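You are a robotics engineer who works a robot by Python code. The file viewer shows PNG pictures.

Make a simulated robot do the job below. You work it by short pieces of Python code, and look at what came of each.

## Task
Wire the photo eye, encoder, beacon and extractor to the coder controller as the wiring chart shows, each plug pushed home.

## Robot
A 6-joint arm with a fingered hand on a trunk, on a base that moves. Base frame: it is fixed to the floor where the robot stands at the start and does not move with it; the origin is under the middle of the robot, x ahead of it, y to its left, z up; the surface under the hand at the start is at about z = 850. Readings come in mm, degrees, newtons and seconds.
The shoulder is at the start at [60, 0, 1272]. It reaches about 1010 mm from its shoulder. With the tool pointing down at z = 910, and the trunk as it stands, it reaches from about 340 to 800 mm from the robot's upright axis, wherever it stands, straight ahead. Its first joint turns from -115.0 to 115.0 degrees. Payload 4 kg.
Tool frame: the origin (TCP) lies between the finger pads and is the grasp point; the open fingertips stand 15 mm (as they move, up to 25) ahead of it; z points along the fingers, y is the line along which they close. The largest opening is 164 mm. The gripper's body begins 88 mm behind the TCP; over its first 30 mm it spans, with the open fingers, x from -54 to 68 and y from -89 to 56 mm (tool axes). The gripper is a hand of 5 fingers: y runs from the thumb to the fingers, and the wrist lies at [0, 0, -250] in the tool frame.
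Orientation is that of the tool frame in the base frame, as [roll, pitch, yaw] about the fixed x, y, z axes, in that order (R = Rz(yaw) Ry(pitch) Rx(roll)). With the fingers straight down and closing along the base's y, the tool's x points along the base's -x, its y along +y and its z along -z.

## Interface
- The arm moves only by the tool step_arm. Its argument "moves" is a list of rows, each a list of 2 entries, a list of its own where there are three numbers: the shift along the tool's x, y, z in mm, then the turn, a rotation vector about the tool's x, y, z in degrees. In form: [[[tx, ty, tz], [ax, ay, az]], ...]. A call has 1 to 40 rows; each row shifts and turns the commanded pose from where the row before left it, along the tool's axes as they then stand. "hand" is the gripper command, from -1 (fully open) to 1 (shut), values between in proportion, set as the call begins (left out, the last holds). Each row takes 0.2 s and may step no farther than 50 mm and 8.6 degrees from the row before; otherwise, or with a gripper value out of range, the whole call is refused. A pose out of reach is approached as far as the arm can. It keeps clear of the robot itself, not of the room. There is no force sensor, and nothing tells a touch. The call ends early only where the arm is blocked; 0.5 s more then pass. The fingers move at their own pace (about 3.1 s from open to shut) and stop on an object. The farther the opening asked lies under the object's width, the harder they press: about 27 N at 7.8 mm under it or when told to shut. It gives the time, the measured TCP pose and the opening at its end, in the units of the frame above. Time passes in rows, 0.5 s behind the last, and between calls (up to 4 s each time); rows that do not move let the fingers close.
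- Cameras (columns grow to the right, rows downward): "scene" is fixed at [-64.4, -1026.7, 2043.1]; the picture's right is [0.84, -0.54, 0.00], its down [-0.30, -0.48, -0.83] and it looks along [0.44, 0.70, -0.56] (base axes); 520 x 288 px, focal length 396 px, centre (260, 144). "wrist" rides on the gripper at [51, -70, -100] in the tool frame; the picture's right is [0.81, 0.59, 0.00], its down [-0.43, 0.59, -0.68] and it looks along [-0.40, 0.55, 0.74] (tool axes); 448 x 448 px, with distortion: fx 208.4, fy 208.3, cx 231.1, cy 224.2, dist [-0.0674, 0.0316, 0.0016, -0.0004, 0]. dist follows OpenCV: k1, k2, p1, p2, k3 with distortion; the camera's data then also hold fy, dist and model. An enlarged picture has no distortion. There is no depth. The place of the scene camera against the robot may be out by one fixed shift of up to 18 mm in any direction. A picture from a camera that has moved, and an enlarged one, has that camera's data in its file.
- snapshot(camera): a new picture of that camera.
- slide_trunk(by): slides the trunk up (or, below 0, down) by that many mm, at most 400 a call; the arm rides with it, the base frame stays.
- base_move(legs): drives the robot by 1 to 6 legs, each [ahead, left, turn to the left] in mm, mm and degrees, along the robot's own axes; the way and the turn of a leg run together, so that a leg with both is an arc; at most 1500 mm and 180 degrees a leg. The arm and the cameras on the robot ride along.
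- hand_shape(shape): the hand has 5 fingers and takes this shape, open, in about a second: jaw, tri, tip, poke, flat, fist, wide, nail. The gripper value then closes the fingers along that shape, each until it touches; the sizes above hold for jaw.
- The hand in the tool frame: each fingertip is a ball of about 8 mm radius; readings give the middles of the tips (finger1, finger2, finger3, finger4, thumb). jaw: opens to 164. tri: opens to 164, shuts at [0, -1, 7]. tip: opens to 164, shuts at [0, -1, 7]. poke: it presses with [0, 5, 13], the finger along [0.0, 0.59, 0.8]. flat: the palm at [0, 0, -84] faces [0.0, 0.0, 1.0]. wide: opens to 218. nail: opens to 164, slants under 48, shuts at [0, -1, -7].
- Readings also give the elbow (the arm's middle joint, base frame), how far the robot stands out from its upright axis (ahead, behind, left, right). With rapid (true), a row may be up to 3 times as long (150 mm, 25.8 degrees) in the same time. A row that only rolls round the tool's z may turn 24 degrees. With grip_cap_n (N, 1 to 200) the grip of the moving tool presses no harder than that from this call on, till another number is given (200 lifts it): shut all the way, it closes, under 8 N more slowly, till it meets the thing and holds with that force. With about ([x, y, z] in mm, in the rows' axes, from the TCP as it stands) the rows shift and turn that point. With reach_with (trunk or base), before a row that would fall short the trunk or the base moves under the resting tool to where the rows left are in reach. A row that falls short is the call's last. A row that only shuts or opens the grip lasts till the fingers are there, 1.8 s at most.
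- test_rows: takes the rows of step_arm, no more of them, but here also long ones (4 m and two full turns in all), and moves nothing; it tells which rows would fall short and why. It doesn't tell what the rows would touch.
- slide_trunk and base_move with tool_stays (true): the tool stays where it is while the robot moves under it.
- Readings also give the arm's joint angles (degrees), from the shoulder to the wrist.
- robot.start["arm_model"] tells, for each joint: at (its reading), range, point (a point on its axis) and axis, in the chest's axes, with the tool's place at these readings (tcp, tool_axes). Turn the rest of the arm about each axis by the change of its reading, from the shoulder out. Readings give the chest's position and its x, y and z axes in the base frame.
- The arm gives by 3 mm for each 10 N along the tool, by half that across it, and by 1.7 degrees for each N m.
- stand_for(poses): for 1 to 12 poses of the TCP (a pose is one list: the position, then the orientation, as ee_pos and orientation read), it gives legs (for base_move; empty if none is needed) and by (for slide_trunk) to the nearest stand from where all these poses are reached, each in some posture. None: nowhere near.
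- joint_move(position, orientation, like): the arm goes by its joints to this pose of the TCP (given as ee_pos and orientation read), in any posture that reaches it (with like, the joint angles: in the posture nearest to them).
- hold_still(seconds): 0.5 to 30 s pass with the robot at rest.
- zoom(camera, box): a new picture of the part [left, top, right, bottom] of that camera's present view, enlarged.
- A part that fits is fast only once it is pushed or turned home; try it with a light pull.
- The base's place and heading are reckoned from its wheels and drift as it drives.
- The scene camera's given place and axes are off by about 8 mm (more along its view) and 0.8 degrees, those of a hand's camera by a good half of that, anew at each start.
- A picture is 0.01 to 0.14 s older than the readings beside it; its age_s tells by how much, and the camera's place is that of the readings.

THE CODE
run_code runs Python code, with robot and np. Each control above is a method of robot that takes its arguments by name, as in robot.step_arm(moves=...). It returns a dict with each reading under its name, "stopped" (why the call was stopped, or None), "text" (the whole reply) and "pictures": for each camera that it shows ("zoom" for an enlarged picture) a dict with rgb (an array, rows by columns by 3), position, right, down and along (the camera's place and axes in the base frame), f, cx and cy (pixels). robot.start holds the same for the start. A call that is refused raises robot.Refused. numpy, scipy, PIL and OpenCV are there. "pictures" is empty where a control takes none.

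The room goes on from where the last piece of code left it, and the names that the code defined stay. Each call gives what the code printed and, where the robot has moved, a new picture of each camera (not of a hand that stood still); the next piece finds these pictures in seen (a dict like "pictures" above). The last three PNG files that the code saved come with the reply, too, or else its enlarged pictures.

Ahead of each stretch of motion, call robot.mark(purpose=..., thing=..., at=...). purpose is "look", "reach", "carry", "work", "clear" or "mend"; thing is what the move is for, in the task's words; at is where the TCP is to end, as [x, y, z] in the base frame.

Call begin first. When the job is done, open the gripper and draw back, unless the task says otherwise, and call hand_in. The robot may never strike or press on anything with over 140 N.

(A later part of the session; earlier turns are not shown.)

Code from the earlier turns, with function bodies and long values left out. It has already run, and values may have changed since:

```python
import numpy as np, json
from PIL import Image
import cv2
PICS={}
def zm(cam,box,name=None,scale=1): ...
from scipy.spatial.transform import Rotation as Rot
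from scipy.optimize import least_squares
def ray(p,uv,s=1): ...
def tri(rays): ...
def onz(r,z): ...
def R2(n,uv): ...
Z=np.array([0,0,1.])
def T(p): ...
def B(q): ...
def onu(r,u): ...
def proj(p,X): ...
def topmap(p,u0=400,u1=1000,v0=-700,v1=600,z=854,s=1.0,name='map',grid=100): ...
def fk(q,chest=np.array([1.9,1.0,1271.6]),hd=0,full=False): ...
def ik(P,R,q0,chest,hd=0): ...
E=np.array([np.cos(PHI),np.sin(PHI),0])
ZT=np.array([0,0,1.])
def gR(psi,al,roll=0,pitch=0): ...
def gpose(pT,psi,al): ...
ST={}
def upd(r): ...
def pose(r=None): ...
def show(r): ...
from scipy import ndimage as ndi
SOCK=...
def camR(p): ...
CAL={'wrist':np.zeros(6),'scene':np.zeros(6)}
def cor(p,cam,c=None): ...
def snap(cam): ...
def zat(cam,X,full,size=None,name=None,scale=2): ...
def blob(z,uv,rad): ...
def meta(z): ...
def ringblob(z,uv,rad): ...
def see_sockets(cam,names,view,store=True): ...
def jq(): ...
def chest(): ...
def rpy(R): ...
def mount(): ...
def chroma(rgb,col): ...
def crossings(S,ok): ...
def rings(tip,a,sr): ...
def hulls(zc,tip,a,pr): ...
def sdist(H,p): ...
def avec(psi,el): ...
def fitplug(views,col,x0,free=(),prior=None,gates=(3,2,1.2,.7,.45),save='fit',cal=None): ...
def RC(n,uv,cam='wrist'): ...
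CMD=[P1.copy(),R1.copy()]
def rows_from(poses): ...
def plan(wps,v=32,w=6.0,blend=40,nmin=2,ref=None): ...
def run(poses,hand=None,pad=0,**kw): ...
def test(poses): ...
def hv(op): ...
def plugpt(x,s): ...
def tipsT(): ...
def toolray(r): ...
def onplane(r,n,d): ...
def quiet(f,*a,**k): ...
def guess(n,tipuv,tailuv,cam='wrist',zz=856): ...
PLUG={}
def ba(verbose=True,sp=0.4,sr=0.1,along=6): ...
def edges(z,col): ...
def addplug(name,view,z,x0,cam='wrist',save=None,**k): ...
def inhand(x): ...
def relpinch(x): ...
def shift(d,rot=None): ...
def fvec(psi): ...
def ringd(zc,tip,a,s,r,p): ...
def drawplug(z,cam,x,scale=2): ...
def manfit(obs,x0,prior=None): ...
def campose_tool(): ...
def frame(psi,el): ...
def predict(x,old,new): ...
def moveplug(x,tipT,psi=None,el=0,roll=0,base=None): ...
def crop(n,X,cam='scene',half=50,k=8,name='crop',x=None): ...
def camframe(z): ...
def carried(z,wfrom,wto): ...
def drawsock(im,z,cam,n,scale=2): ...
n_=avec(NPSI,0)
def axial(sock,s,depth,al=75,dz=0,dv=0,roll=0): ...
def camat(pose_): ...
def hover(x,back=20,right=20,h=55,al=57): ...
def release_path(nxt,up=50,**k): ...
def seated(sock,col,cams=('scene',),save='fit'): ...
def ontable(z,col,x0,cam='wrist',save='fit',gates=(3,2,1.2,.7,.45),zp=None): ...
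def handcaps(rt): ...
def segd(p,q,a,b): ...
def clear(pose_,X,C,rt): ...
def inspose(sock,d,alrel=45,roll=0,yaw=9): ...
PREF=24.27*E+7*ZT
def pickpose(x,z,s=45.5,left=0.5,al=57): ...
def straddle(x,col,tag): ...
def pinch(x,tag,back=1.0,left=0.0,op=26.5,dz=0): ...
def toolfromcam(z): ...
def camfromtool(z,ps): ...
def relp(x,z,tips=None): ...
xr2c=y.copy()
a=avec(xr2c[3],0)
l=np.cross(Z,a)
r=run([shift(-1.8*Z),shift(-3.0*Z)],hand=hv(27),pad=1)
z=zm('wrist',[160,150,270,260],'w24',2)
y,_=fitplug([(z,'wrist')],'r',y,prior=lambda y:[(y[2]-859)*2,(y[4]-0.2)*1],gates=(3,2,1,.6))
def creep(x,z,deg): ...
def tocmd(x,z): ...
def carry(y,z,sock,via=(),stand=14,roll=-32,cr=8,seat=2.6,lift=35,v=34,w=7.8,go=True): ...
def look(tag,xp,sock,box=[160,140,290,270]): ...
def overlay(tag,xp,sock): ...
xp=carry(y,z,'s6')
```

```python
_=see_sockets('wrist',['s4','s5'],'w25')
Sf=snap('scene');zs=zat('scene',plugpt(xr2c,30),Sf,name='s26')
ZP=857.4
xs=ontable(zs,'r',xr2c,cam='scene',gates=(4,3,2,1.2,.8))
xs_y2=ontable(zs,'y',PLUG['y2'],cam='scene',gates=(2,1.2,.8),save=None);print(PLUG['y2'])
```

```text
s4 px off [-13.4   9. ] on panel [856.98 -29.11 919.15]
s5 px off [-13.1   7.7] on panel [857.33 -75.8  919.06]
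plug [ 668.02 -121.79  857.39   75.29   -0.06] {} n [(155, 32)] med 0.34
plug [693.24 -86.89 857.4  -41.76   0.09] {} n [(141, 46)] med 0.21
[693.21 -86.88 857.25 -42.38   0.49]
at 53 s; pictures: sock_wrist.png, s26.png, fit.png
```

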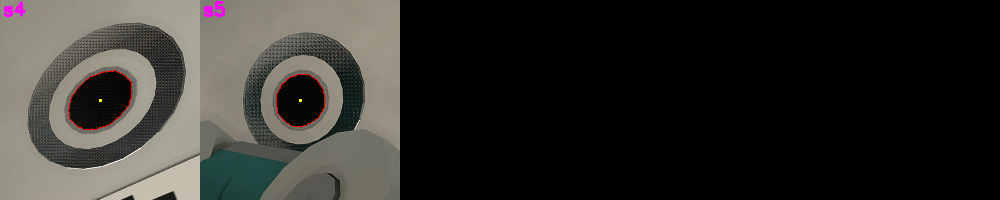

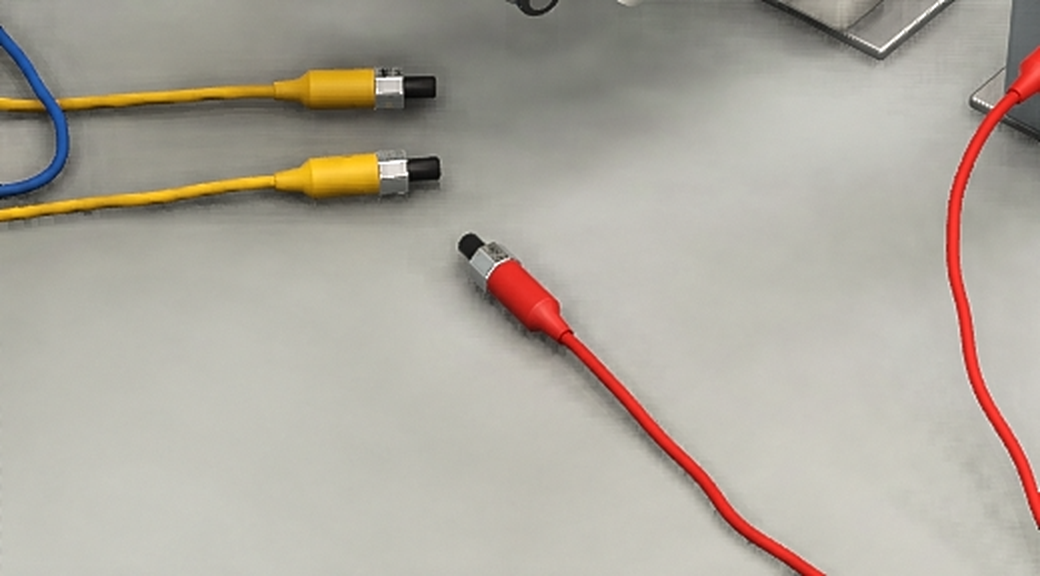

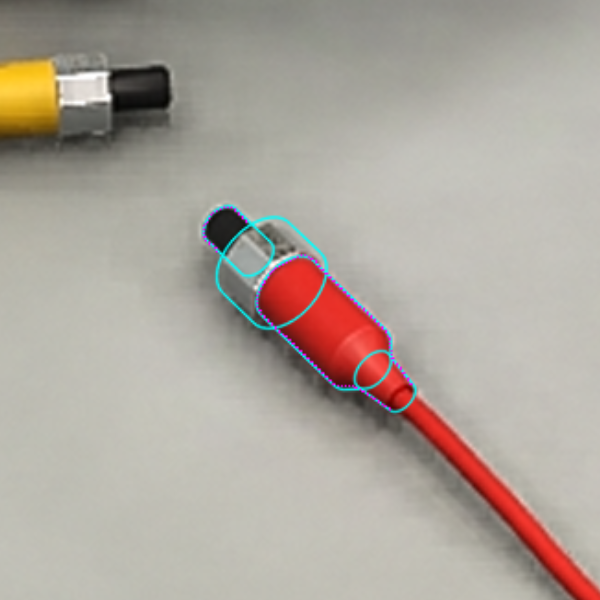

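```python
quiet(ba);print(T(SOCK['s6']),CAL['wrist'][:3])
ALP=55
def zref(op,zt=859.4,al=None): return zt+(0.809*(op/2+8.3)-24.27)*np.sin(np.radians(al or ALP))
def pick_at(x,z,left=0.0): return pickpose(x,z,s=49,left=left,al=ALP)
def goto_straddle(x,via=(),v=34,w=7.5,blend=18):
    pl=plan(list(via)+[pick_at(x,905),pick_at(x,880)],v=v,w=w,blend=blend)
    pl=pl[:-1]+[pick_at(x,879),pick_at(x,868),pick_at(x,zref(43)+1.5)];return pl
def check(x,col,tag,zp=857.6):
    z=zm('wrist',[160,150,270,260],'w'+tag,2);zc=camfromtool(z,CMD)
    y,_=fitplug([(zc,'wrist')],col,x,prior=lambda y:[(y[2]-zp)*12,(y[4]-0.2)*3],gates=(3,2,1,.6));o=relp(y,zc)
    print('off: left %.1f, s %.1f'%(-(o[3,1]+o[4,1])/2,(o[3,0]+o[4,0])/2));return y,o
robot.mark(purpose='mend',thing='red lead, second plug',at=pick_at(xs,860)[0].tolist())
pl=goto_straddle(xs,via=[shift(-25*n_+5*Z)]);print(len(pl));test(pl)
r=run(pl,hand=hv(43));print(r['fingertips'])
y,o=check(xs,'r','27')
```

```text
[ 856.82 -119.58  920.19] [1.46 0.01 8.76]
17
every row is in reach
fingertips at the last pose, as now bent (base frame): [[656.0, 39.0, 886.0], [675.0, 48.0, 899.0], [696.0, 40.0, 887.0], [689.0, 26.0, 868.0], [663.0, 26.0, 866.0]]
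t 57.2 stopped None err [-0.19 -0.45  0.04] rot [-0.06  0.15  0.05] open 42.9 q [19.6, 69.7, 0.0, 79.6, -125.7, -69.9, 66.4]
[[28.5, -9.3, 8.1], [17.2, 23.9, 5.8], [-17.0, 23.0, 5.9], [-28.0, -9.2, 6.2], [0.7, -28.8, 7.3]]
plug [ 667.45 -120.65  858.75   75.33    0.07] {} n [(420, 43)] med 0.4
f1(29.8,27.7,28.9) f2(20.1,-1.0,46.7) f3(32.0,-28.1,29.6) f4(50.4,-18.0,2.8) th(48.9,16.7,3.0)
off: left 0.7, s 49.7
at 57 s; pictures: scene, wrist, w27.png, fit.png
```

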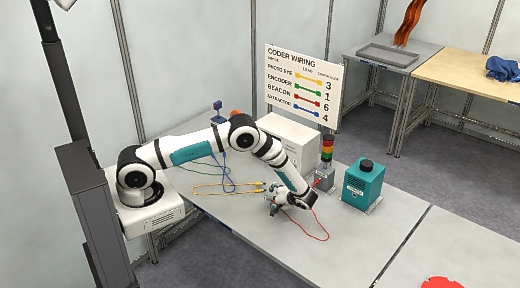

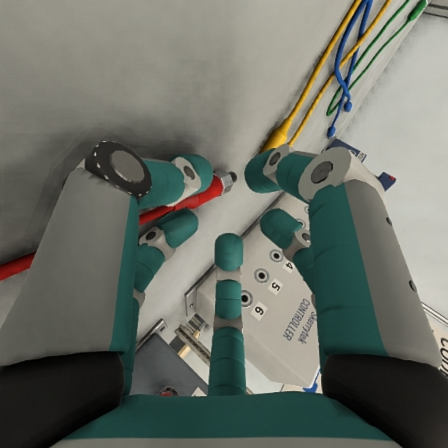

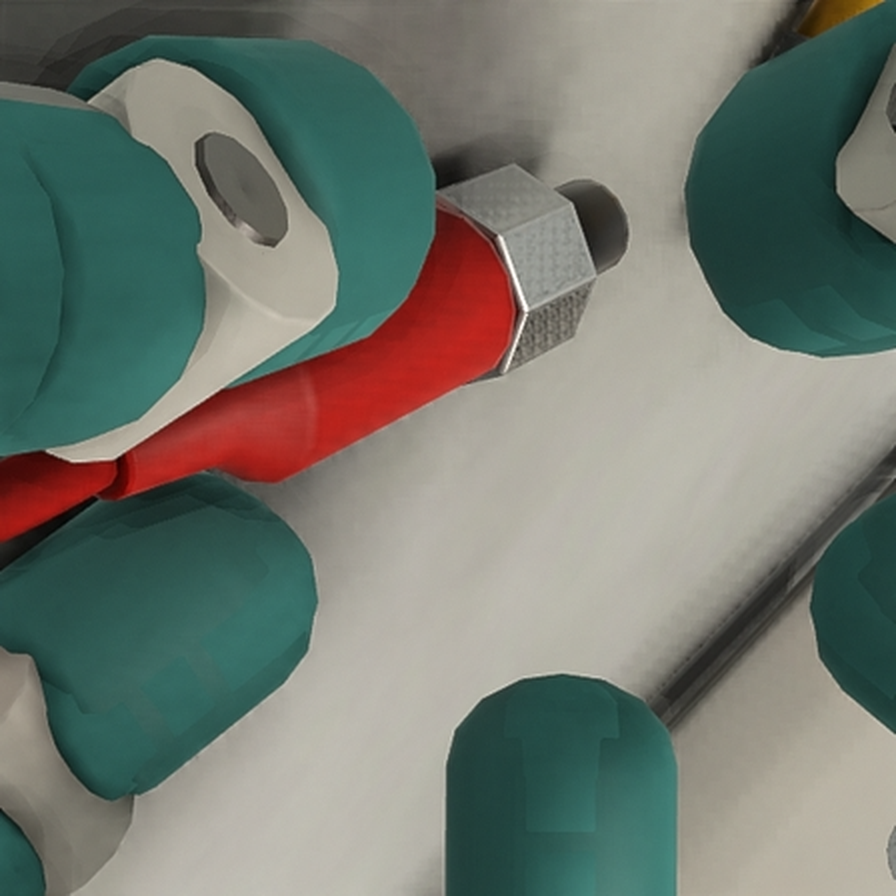

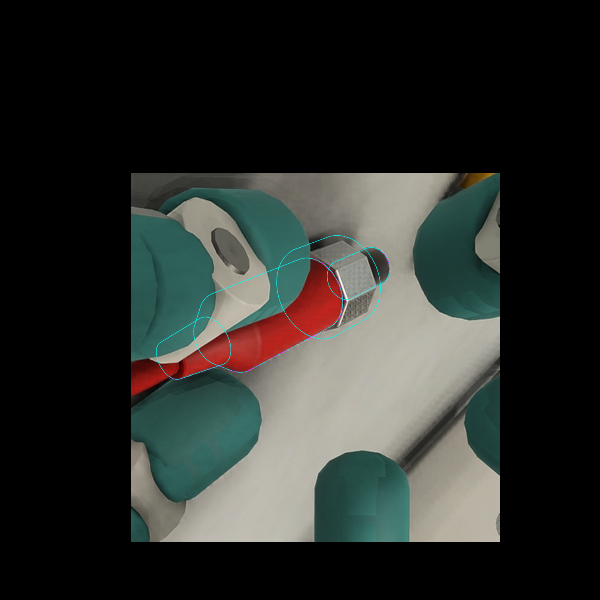

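```python
print({k:v.round(1) for k,v in PLUG.items()});ZP=858.4
def pinch(x,o,tag,col,op=18,cap=5.5):
    a=avec(x[3],0);l=np.cross(Z,a);dl=np.clip(-(o[3,1]+o[4,1])/2,-2.5,2.5);ds=np.clip((o[3,0]+o[4,0])/2-48.8,-3,3)
    dz=zref(33)-(CMD[0]+CMD[1]@PREF)[2]
    r=run([shift(dz*.65*Z+dl*l+ds*a),shift(dz*Z+dl*l+ds*a)],hand=hv(33),grip_cap_n=cap);print(r['fingertips'])
    r=run([shift(-1.8*Z),shift(-3.0*Z),shift(-3.0*Z),shift(-3.0*Z),shift(2*Z),shift(11*Z)],hand=hv(op));print(r['fingertips'])
    return zm('wrist',[160,150,270,260],'w'+tag,2)
z=pinch(y,o,'28','r')
y2,_=fitplug([(z,'wrist')],'r',y+[-1,3,16,3,1],gates=(3,2,1,.6));o=relp(y2,z)
```

```text
{'r1': array([ 713. , -142.4,  858.3,   72.2,    0.1]), 'r2': array([ 665.4, -127. ,  858.3,   72.3,    0.2]), 'y1': array([728. , -54.5, 858.5, -47.8,   0.5]), 'y2': array([692.7, -86.5, 858.5, -42.4,   0.5])}
t 58.1 stopped None err [0.59 0.43 0.15] rot [-0.09  0.06  0.05] open 35.3 q [19.5, 70.2, 0.0, 79.5, -125.5, -69.6, 66.0]
[[18.6, -6.5, 3.8], [11.9, 16.4, 4.0], [-13.0, 16.3, 3.6], [-21.7, -5.6, 4.8], [0.0, -23.8, 5.7]]
t 59.8 stopped None err [-0.47  0.74 -0.65] rot [-0.06  0.15  0.05] open 31.3 q [19.4, 68.5, 0.0, 80.9, -125.6, -69.8, 66.4]
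[[18.2, -6.2, 4.0], [11.0, 16.1, 3.9], [-10.9, 14.8, 4.5], [-22.2, -3.5, 4.7], [-0.4, -22.3, 6.2]]
plug [ 653.27 -116.54  880.17  112.54   19.75] {} n [(376, 108)] med 1.33
f1(19.0,24.1,20.5) f2(20.1,4.3,32.9) f3(39.4,-4.6,27.4) f4(53.5,4.1,13.7) th(38.2,27.0,5.2)
at 60 s; pictures: scene, wrist, w28.png, fit.png
```

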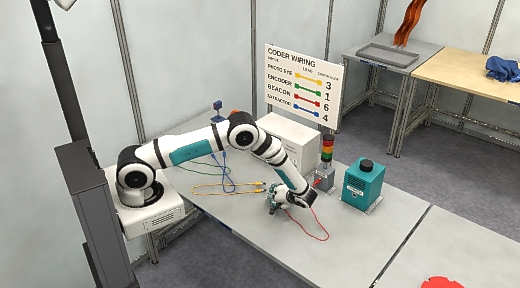

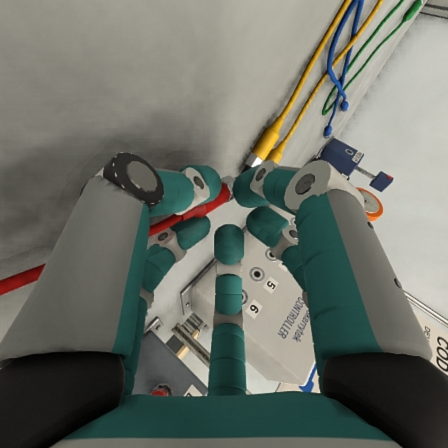

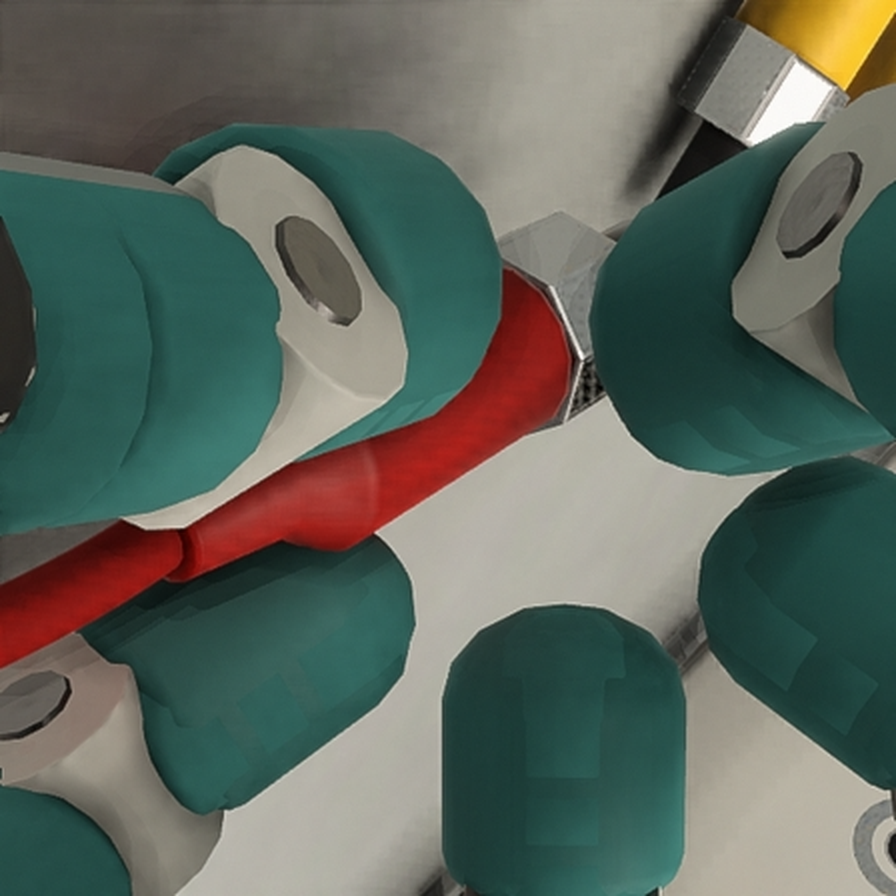

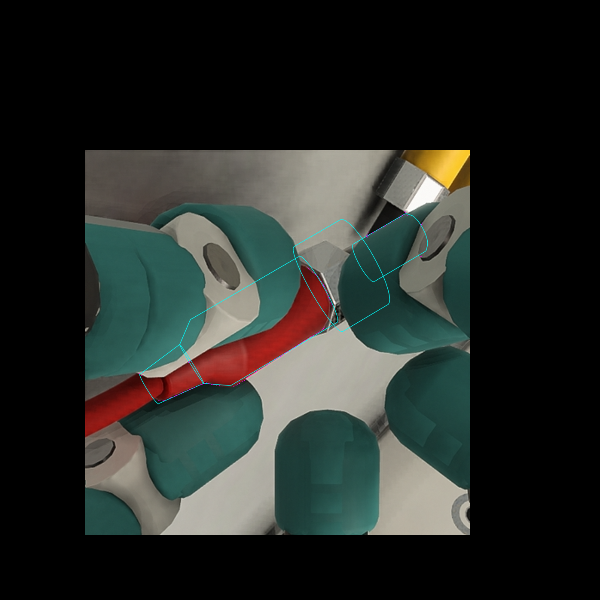

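```python
def edges(z,col):
    rgb=z['rgb'];sm=cv2.GaussianBlur(rgb,(0,0),0.8).astype(float);I=ndi.gaussian_filter(rgb.astype(float).max(2),0.6)
    C=chroma(rgb,col);C=(C+(8 if col=='y' else 0))/(I*0.6+50)*100
    r_,g_,b_=sm[...,0],sm[...,1],sm[...,2]
    teal=(g_-r_>0.3*g_+1)&(b_>0.72*g_)&(b_<1.18*g_)&(g_>9)
    teal=ndi.binary_opening(teal,iterations=2)
    mx=ndi.maximum_filter(C,7);mn=ndi.minimum_filter(C,7)
    lvl={'r':30,'y':35,'g':18,'b':20}[col]
    ec=crossings(C-(mx+mn)/2,(mx-mn>lvl*.7)&(mx>lvl)&~ndi.binary_dilation(teal,iterations=3))
    mx=ndi.maximum_filter(I,5);mn=ndi.minimum_filter(I,5)
    ep=crossings((mx+mn)/2-I,(mn<80)&(mx-mn>20)&~ndi.binary_dilation(teal,iterations=3)&(ndi.maximum_filter(C,5)<lvl))
    return ec,ep
def held(views,col,x0,z,save='fit',gates=(2.5,1.5,1,.6),wc=3.0,extra=None):
    P,R=toolfromcam(z);tp=np.array([P+R@np.array(ST['fingertips'][i]) for i in(3,4)])
    def prior(x):
        tip,a=B(x[:3]),avec(x[3],x[4]);d=np.linalg.norm(np.cross(tp-tip,a),axis=1)
        return [(d[0]-14.2)*wc*.7,(d[1]-14.2)*wc,(x[3]-x0[3])*.15,(x[4]-x0[4])*.15]+(list(extra(x)) if extra else [])
    x,_=fitplug(views,col,x0,prior=prior,gates=gates,save=save);relp(x,z);return x
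x0=y+[0,1,13,3,1]
y2=held([(z,'wrist')],'r',x0,z)
```

```text
plug [ 664.32 -119.48  872.42   80.73    1.75] {} n [(284, 0)] med 0.32
f1(32.0,18.8,21.6) f2(25.7,-0.8,32.7) f3(35.2,-17.0,21.3) f4(47.7,-14.2,4.0) th(45.1,14.4,1.1)
at 60 s; pictures: fit.png
```

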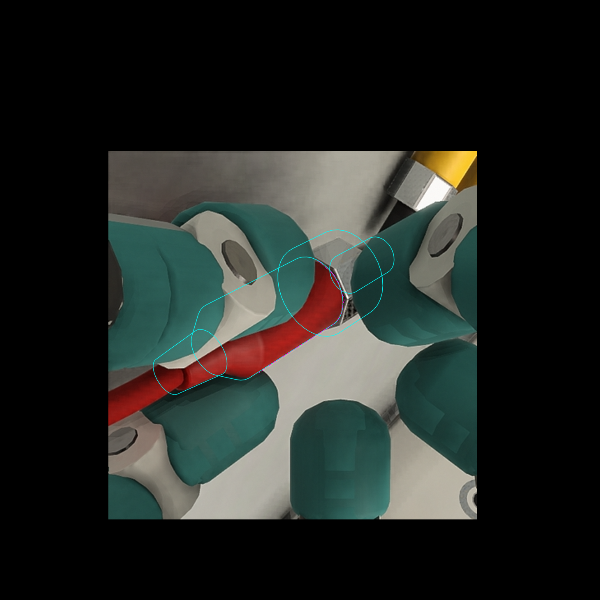

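```python
robot.mark(purpose='carry',thing='red lead, second plug to controller socket 6',at=(SOCK['s6']-50*n_+15*Z).tolist())
xp=carry(y2,z,'s6',seat=0,lift=22,cr=8)
look('29',xp,'s6');overlay('29',xp,'s6')
```

```text
15 rows
every row is in reach
fingertips at the last pose, as now bent (base frame): [[807.0, 139.0, 927.0], [818.0, 131.0, 946.0], [812.0, 109.0, 947.0], [800.0, 100.0, 931.0], [796.0, 122.0, 914.0]]
t 64.0 stopped None err [ 0.38  0.   -0.14] rot [-0.05  0.06  0.14] open 28.3 q [-18.4, 55.6, 0.0, 103.3, 46.2, -40.5, -22.5]
[[16.4, -4.9, 4.1], [11.0, 15.1, 4.5], [-10.0, 13.0, 5.9], [-21.0, -2.5, 5.8], [-0.2, -21.2, 6.5]]
at 64 s; pictures: scene, wrist, s29.png, s29c.png, ov.png
```

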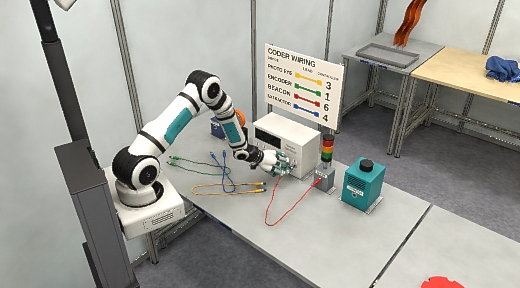

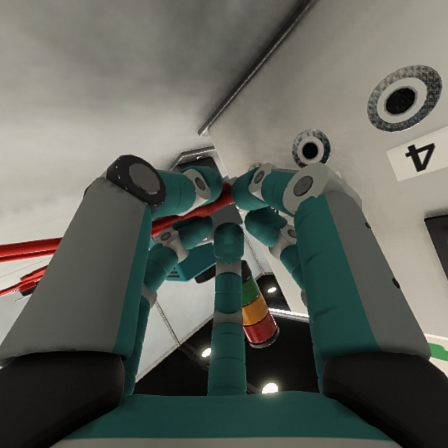

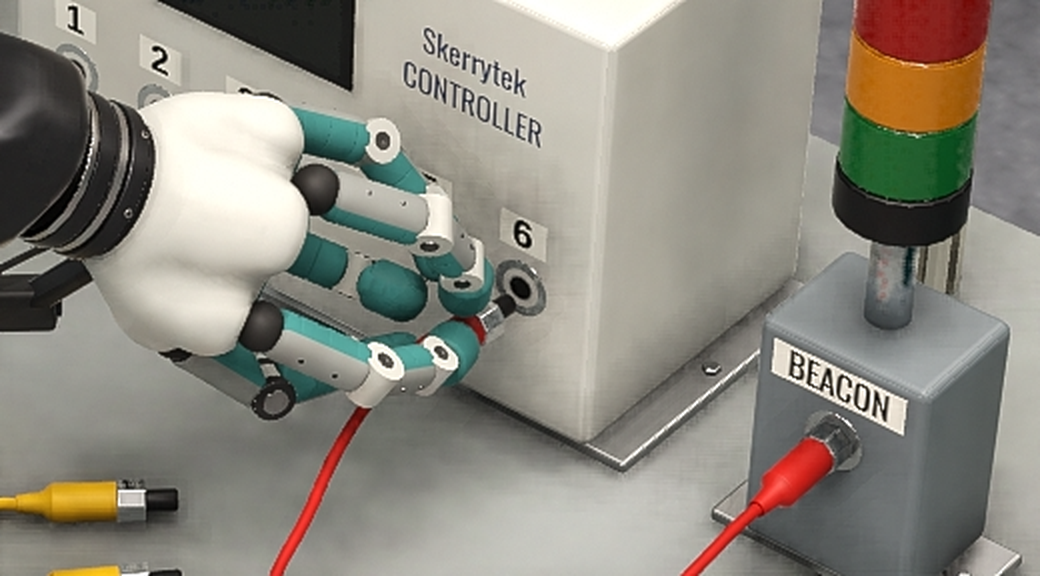

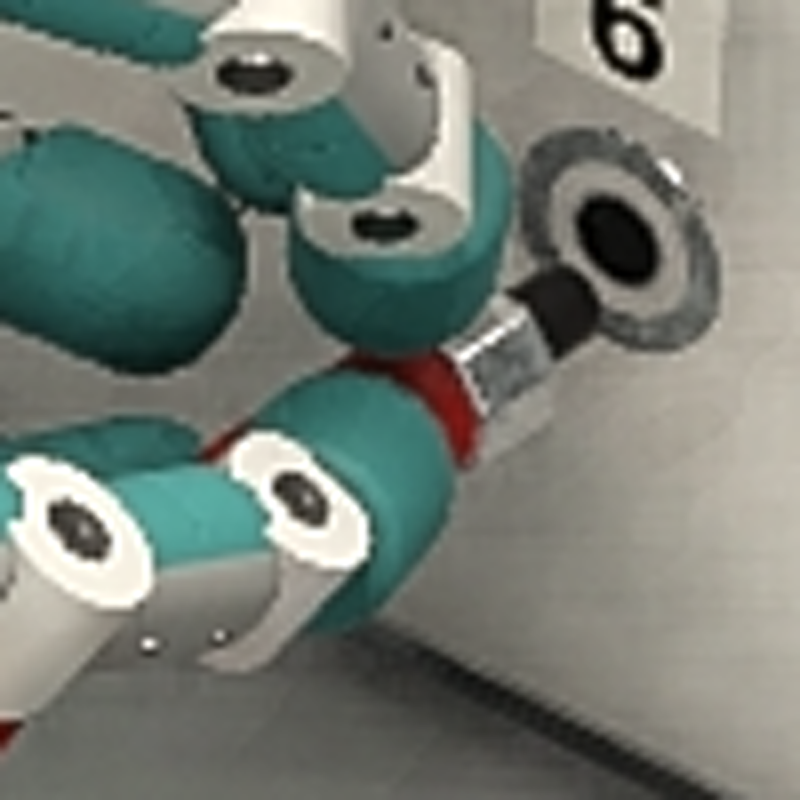

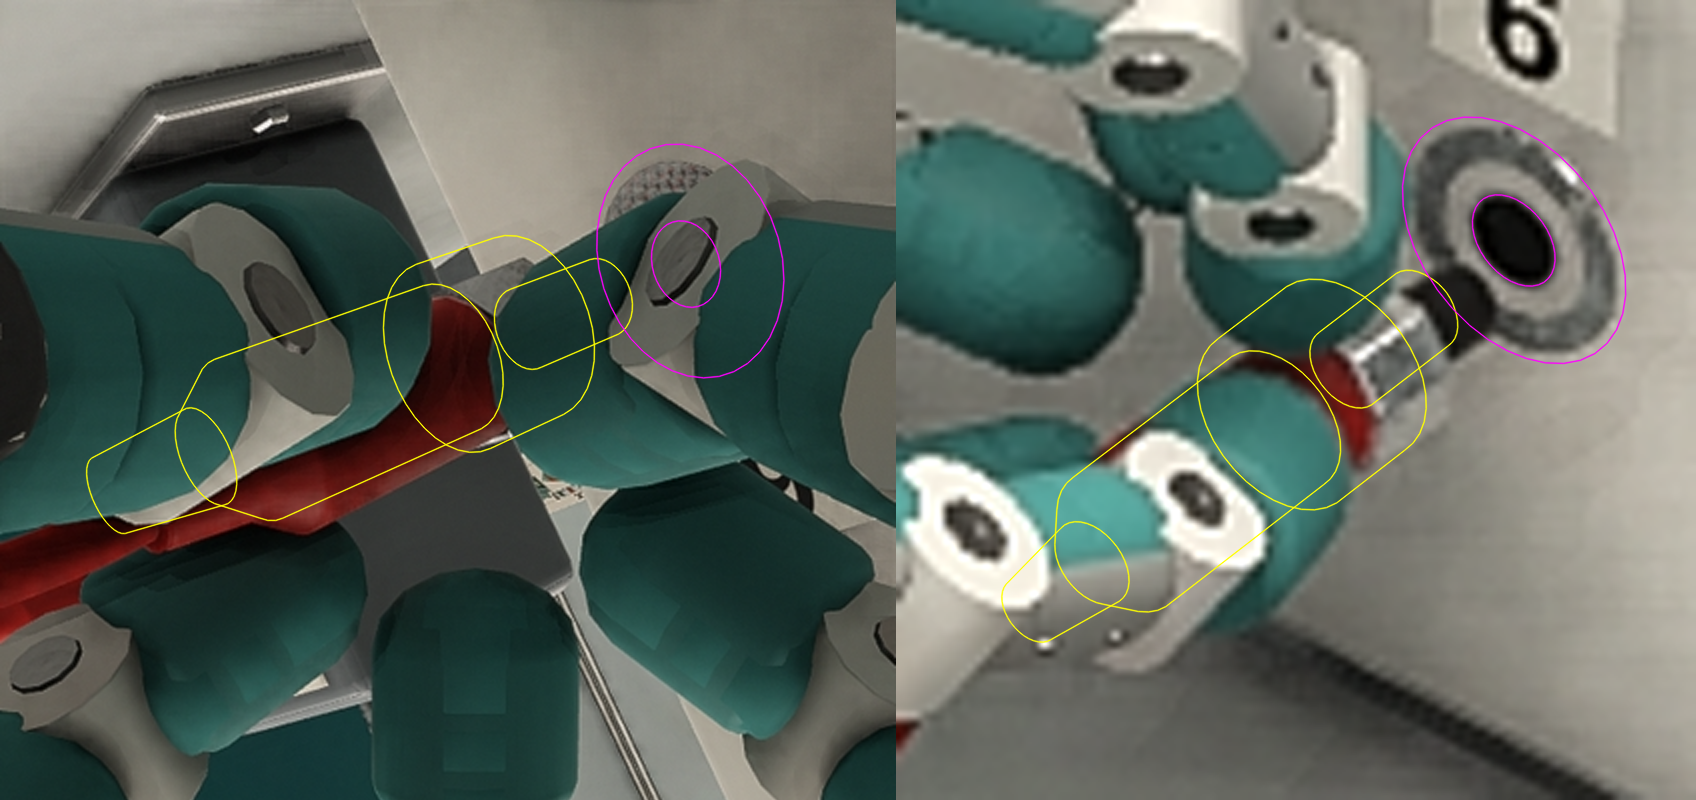

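```python
def fixview(z,det):
    """shift the wrist picture's pose so the sockets seen in this view fall on their known places"""
    zc0=camfromtool(z,CMD)
    def app(zz,c):
        q=dict(zz);P0,R0=camframe(z);R=Rot.from_rotvec(c[3:]).as_matrix()@R0
        q['position']=P0+c[:3];q['right'],q['down'],q['along']=R.T;return q
    def f(c):
        res=list(c[:3]/.6)+list(c[3:]/np.radians(.12))
        q=app(z,c);res+=list((q['position']-zc0['position'])/.9)
        for n,(zz,uv) in det.items():
            q=cor(app(zz,c),'wrist');res+=list((proj(q,SOCK[n])[0]-uv)/zz['f']*((SOCK[n]-q['position'])@q['along'])/.15)
        return res
    s=least_squares(f,np.zeros(6));print('view fix',T(s.x[:3]),np.degrees(s.x[3:]),'res',np.abs(s.fun[9:]).max() if det else 0);return app(z,s.x)
def measure(tag,xp,sock,col,others=(),gates=(4,3,2,1.2,.8,.6)):
    det=quiet(see_sockets,'wrist',list(others),'w'+tag) if others else {}
    z=fixview(PICS['w'+tag],det);PICS['w'+tag+'f']=z
    x=held([(z,'wrist'),(PICS['s'+tag],'scene')],col,xp,z,gates=gates,wc=1.5)
    print('tip - socket',x[:3]-T(SOCK[sock]));return x
xh=measure('29',xp+[3,-2,0,0,0],'s6','r',['s4','s5'])
```

```text
view fix [ 1.04 -0.45 -0.54] [ 0.01  0.02 -0.02] res 0.9492512190869065
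plug [ 843.54 -115.03  923.24    8.5     3.87] {} n [(199, 22), (0, 16)] med 1.56
f1(26.8,23.1,7.3) f2(19.3,12.8,23.6) f3(32.4,-3.8,23.4) f4(47.3,-7.8,12.4) th(44.0,13.6,-5.3)
tip - socket [-13.28   4.55   3.06]
at 64 s; pictures: sock_wrist.png, fit.png
```

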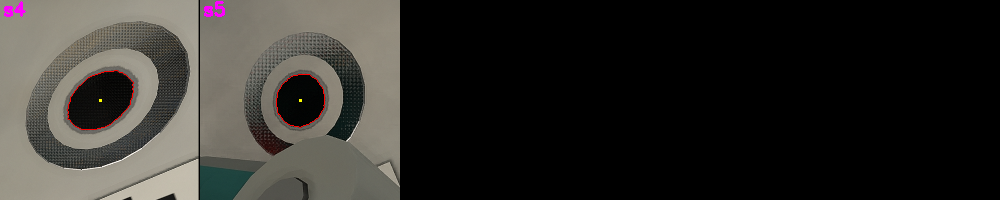

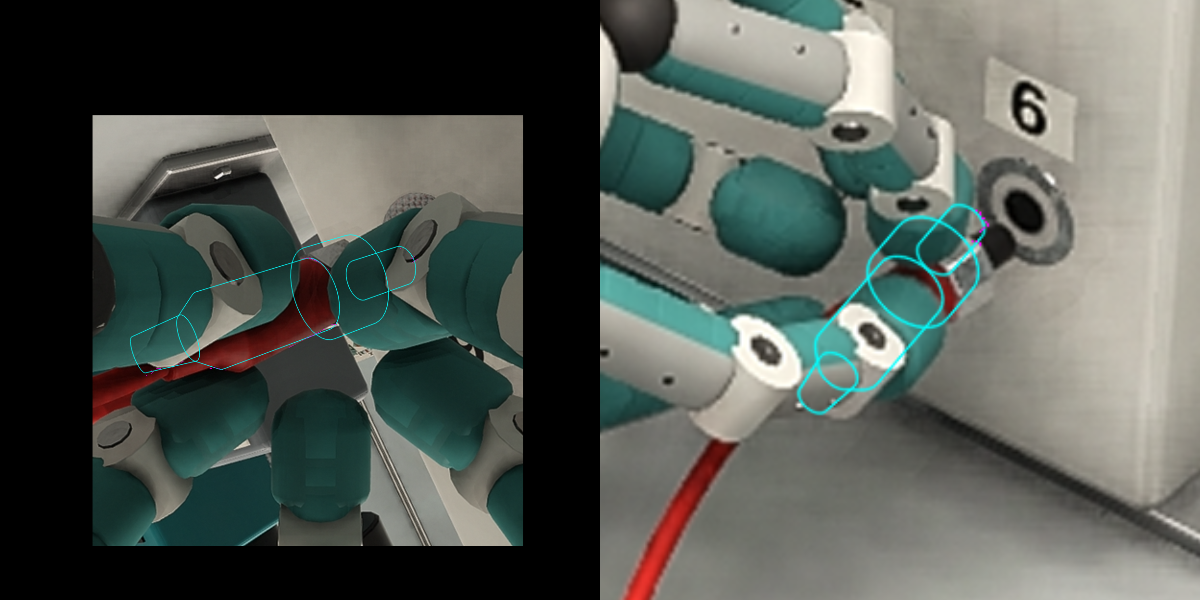

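```python
def contact_prior(z,w=1.5):
    P,R=toolfromcam(z);tp=np.array([P+R@np.array(ST['fingertips'][i]) for i in(3,4)])
    return lambda x:list((np.linalg.norm(np.cross(tp-B(x[:3]),avec(x[3],x[4])),axis=1)-14.2)*[w*.7,w])
def overlay(tag,xp,sock):
    w=PICS.get('w'+tag+'f',PICS['w'+tag])
    a=drawsock(drawplug(w,'wrist',xp),w,'wrist',sock)[:800];b=drawsock(drawplug(PICS['s'+tag+'c'],'scene',xp,2),PICS['s'+tag+'c'],'scene',sock)
    bb=np.zeros((800,800,3),np.uint8);bb[:b.shape[0],:b.shape[1]]=b
    Image.fromarray(np.hstack([a,bb])).save('ov.png')
xh=manfit([('w29f','wrist',dict(body=[(305,534),(340,517),(400,485),(470,450),(250,528),(278,533)],tail=[(162,552),(200,538),(232,526)],front=[(438,298),(460,303),(480,325),(490,345)])),
 ('s29c','scene',dict(pin=[(512,290),(535,273),(558,262),(585,275),(598,300),(594,325),(560,353)],front=[(440,352),(462,385),(476,425)],body=[(467,462),(205,450),(240,422)]))],xp+[3,-2,0,0,0],prior=contact_prior(PICS['w29f']))
relp(xh,PICS['w29f']);print('tip - socket',xh[:3]-T(SOCK['s6']));overlay('29',xh,'s6')
```

```text
plug [ 845.11 -122.25  920.33   -1.24   -1.55] rms 1.46 sd [0.26 0.39 0.21 0.84 0.26]
f1(32.7,25.4,7.5) f2(25.1,16.2,24.5) f3(35.2,-2.4,23.2) f4(48.1,-8.7,10.7) th(46.8,13.2,-6.6)
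tip - socket [-11.72  -2.67   0.14]
at 64 s; pictures: ov.png
```

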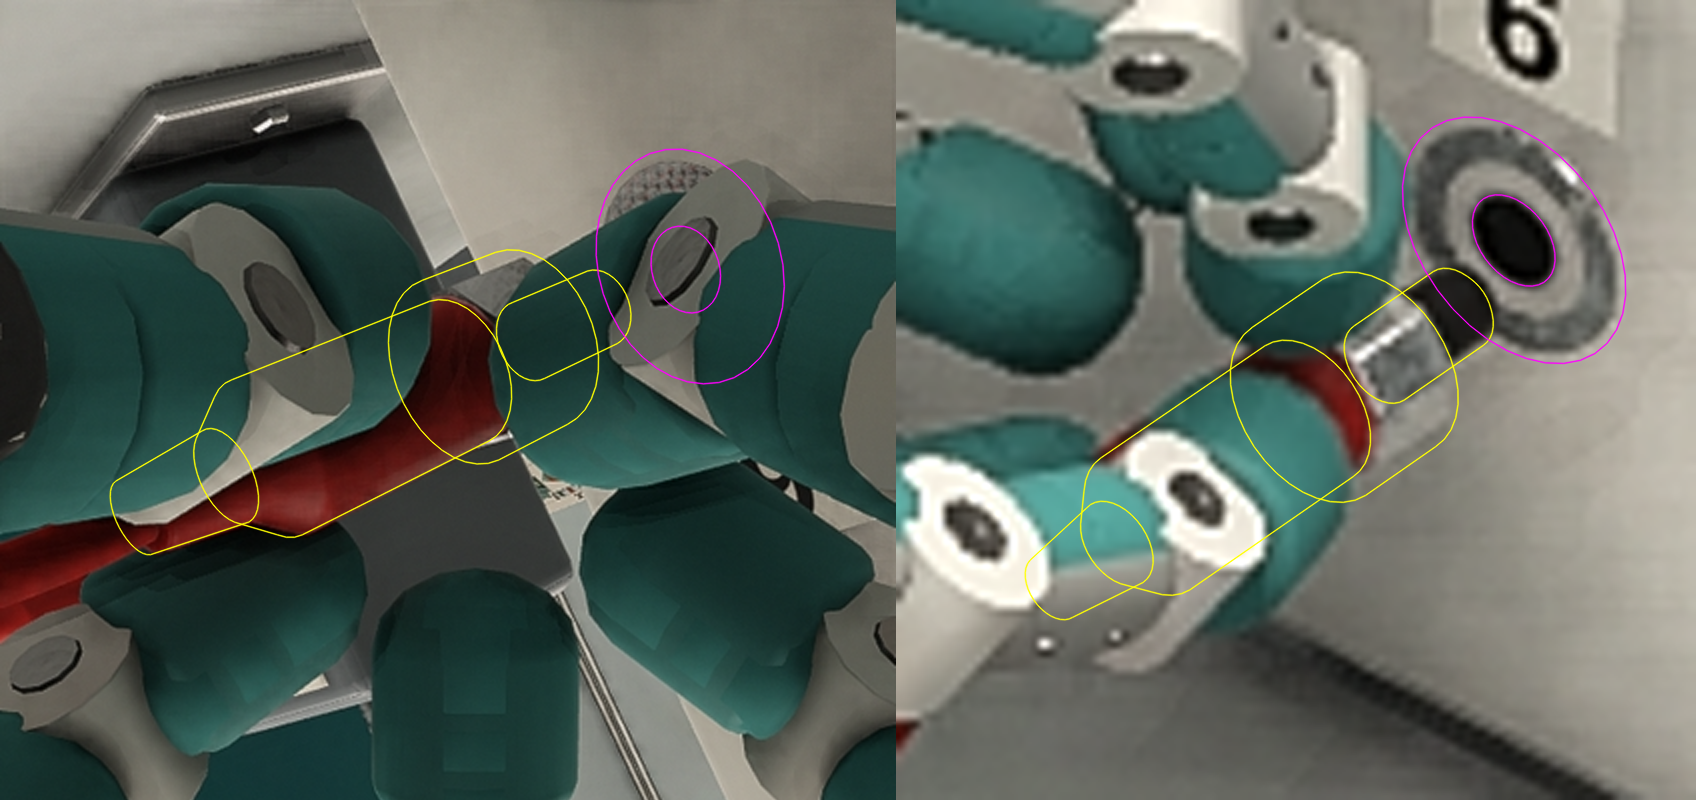

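```python
def enter(xh,sock,tag,depth=9,dv=-0.2,dz=-0.5,el=0.0):
    sk=T(SOCK[sock]);old=tuple(c.copy() for c in CMD);d0=xh[0]-sk[0]
    ds=[d for d in(-12,-6) if d>d0+3]+[-2.5,1.5,5.5,depth]
    pl=[moveplug(xh,sk+[d,dv,dz],el=el) for d in ds]
    rows=rows_from(pl)
    if np.linalg.norm(rows[0][1])>8: pl=plan([pl[0]],v=20,w=7)[:-1]+pl
    r=run(pl);print(r['fingertips']);xp=predict(xh,old,tuple(CMD));look(tag,xp,sock);overlay(tag,xp,sock);return xp
robot.mark(purpose='work',thing='red plug into controller socket 6',at=(CMD[0]+20*n_).tolist())
xp=enter(xh,'s6','30')
```

```text
t 65.5 stopped None err [-0.24 -1.12  1.3 ] rot [ 0.12  0.09 -0.16] open 28.2 q [-17.9, 57.5, 0.0, 100.4, 43.2, -40.3, -21.0]
[[16.4, -4.9, 4.1], [11.0, 15.1, 4.5], [-10.0, 13.0, 5.9], [-19.3, -3.8, 5.3], [-0.1, -19.6, 6.1]]
at 66 s; pictures: scene, wrist, s30.png, s30c.png, ov.png
```

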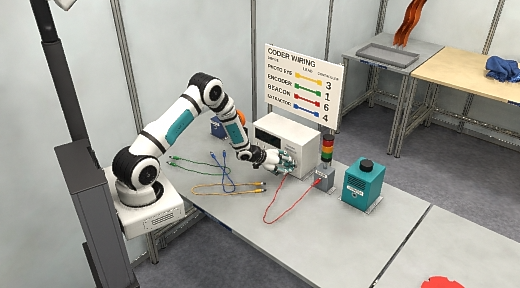

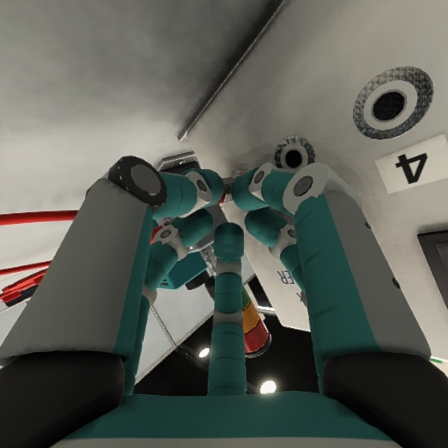

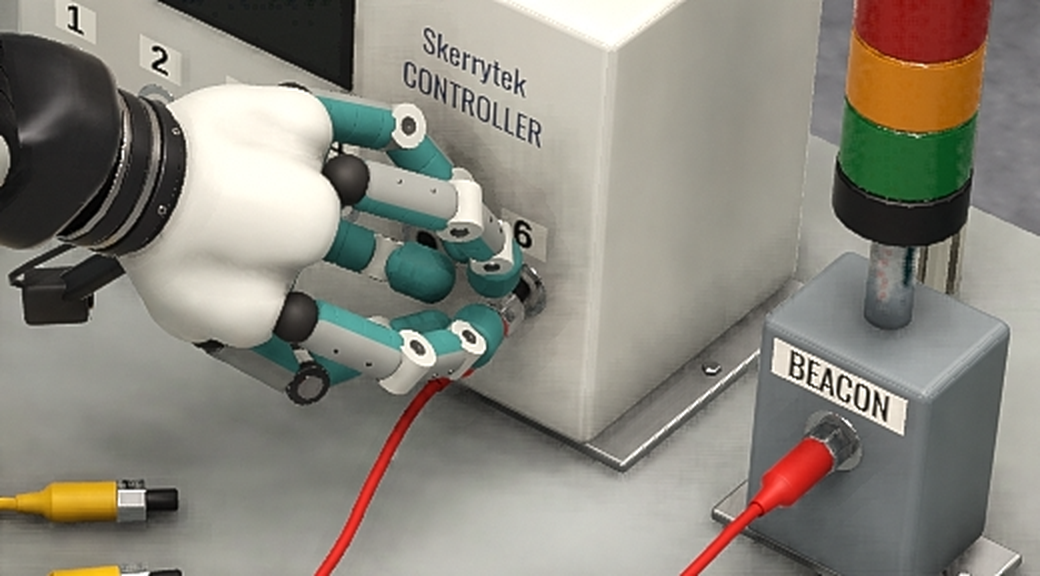

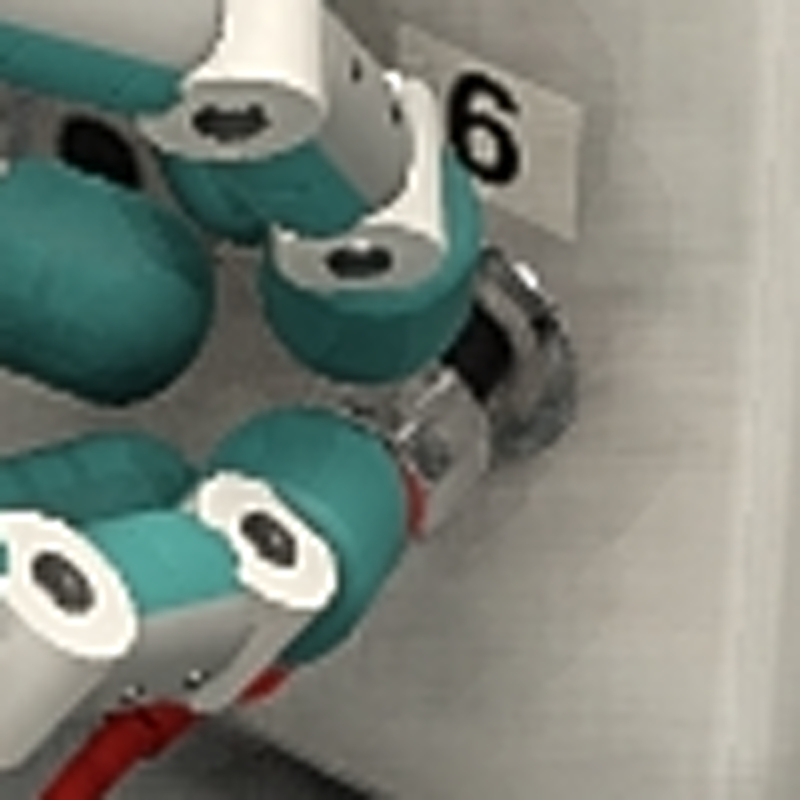

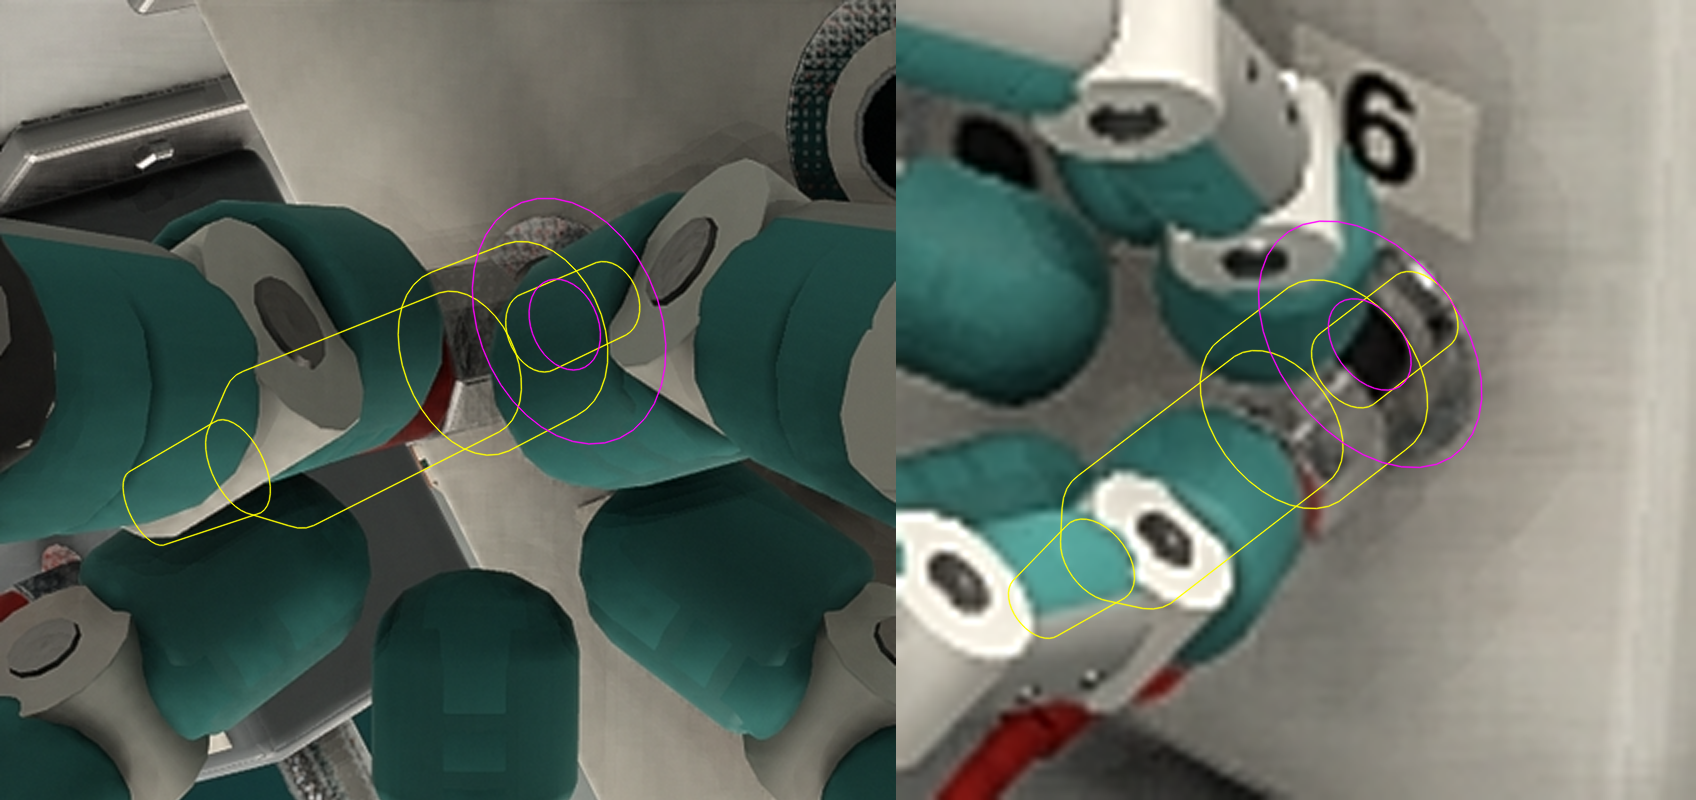

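```python
det=quiet(see_sockets,'wrist',['s4'],'w30');PICS['w30f']=fixview(PICS['w30'],det)
zm('wrist',[190,165,265,240],'w30b',2)
q=crop('s30',plugpt(xp,35),half=36,k=12,name='s30d')
xh=manfit([('w30f','wrist',dict(body=[(385,447),(410,440),(438,432)],front=[(446,350),(452,380),(447,415)])),
 ('s30c','scene',dict(pin=[(490,402),(505,375)],front=[(412,472),(424,505)],body=[(420,535),(282,682),(255,700)],tail=[(170,738),(190,715)],rear=[(150,712),(160,735)]))],np.r_[T(SOCK['s6'])+[1,0,0],3,10],prior=contact_prior(PICS['w30f'],0.7))
relp(xh,PICS['w30f']);print('tip - socket',xh[:3]-T(SOCK['s6']));overlay('30',xh,'s6')
```

```text
view fix [ 0.25 -0.4  -0.64] [-0.01  0.04 -0.07] res 0.3442306885667411
plug [ 859.41 -119.64  919.57    4.19    7.99] rms 0.78 sd [0.21 0.56 0.51 0.79 1.02]
f1(24.4,26.1,10.8) f2(15.3,16.4,26.7) f3(26.8,-1.4,26.9) f4(41.8,-4.8,15.5) th(40.5,14.9,0.3)
tip - socket [ 2.58 -0.07 -0.62]
at 66 s; pictures: w30b.png, s30d.png, ov.png
```

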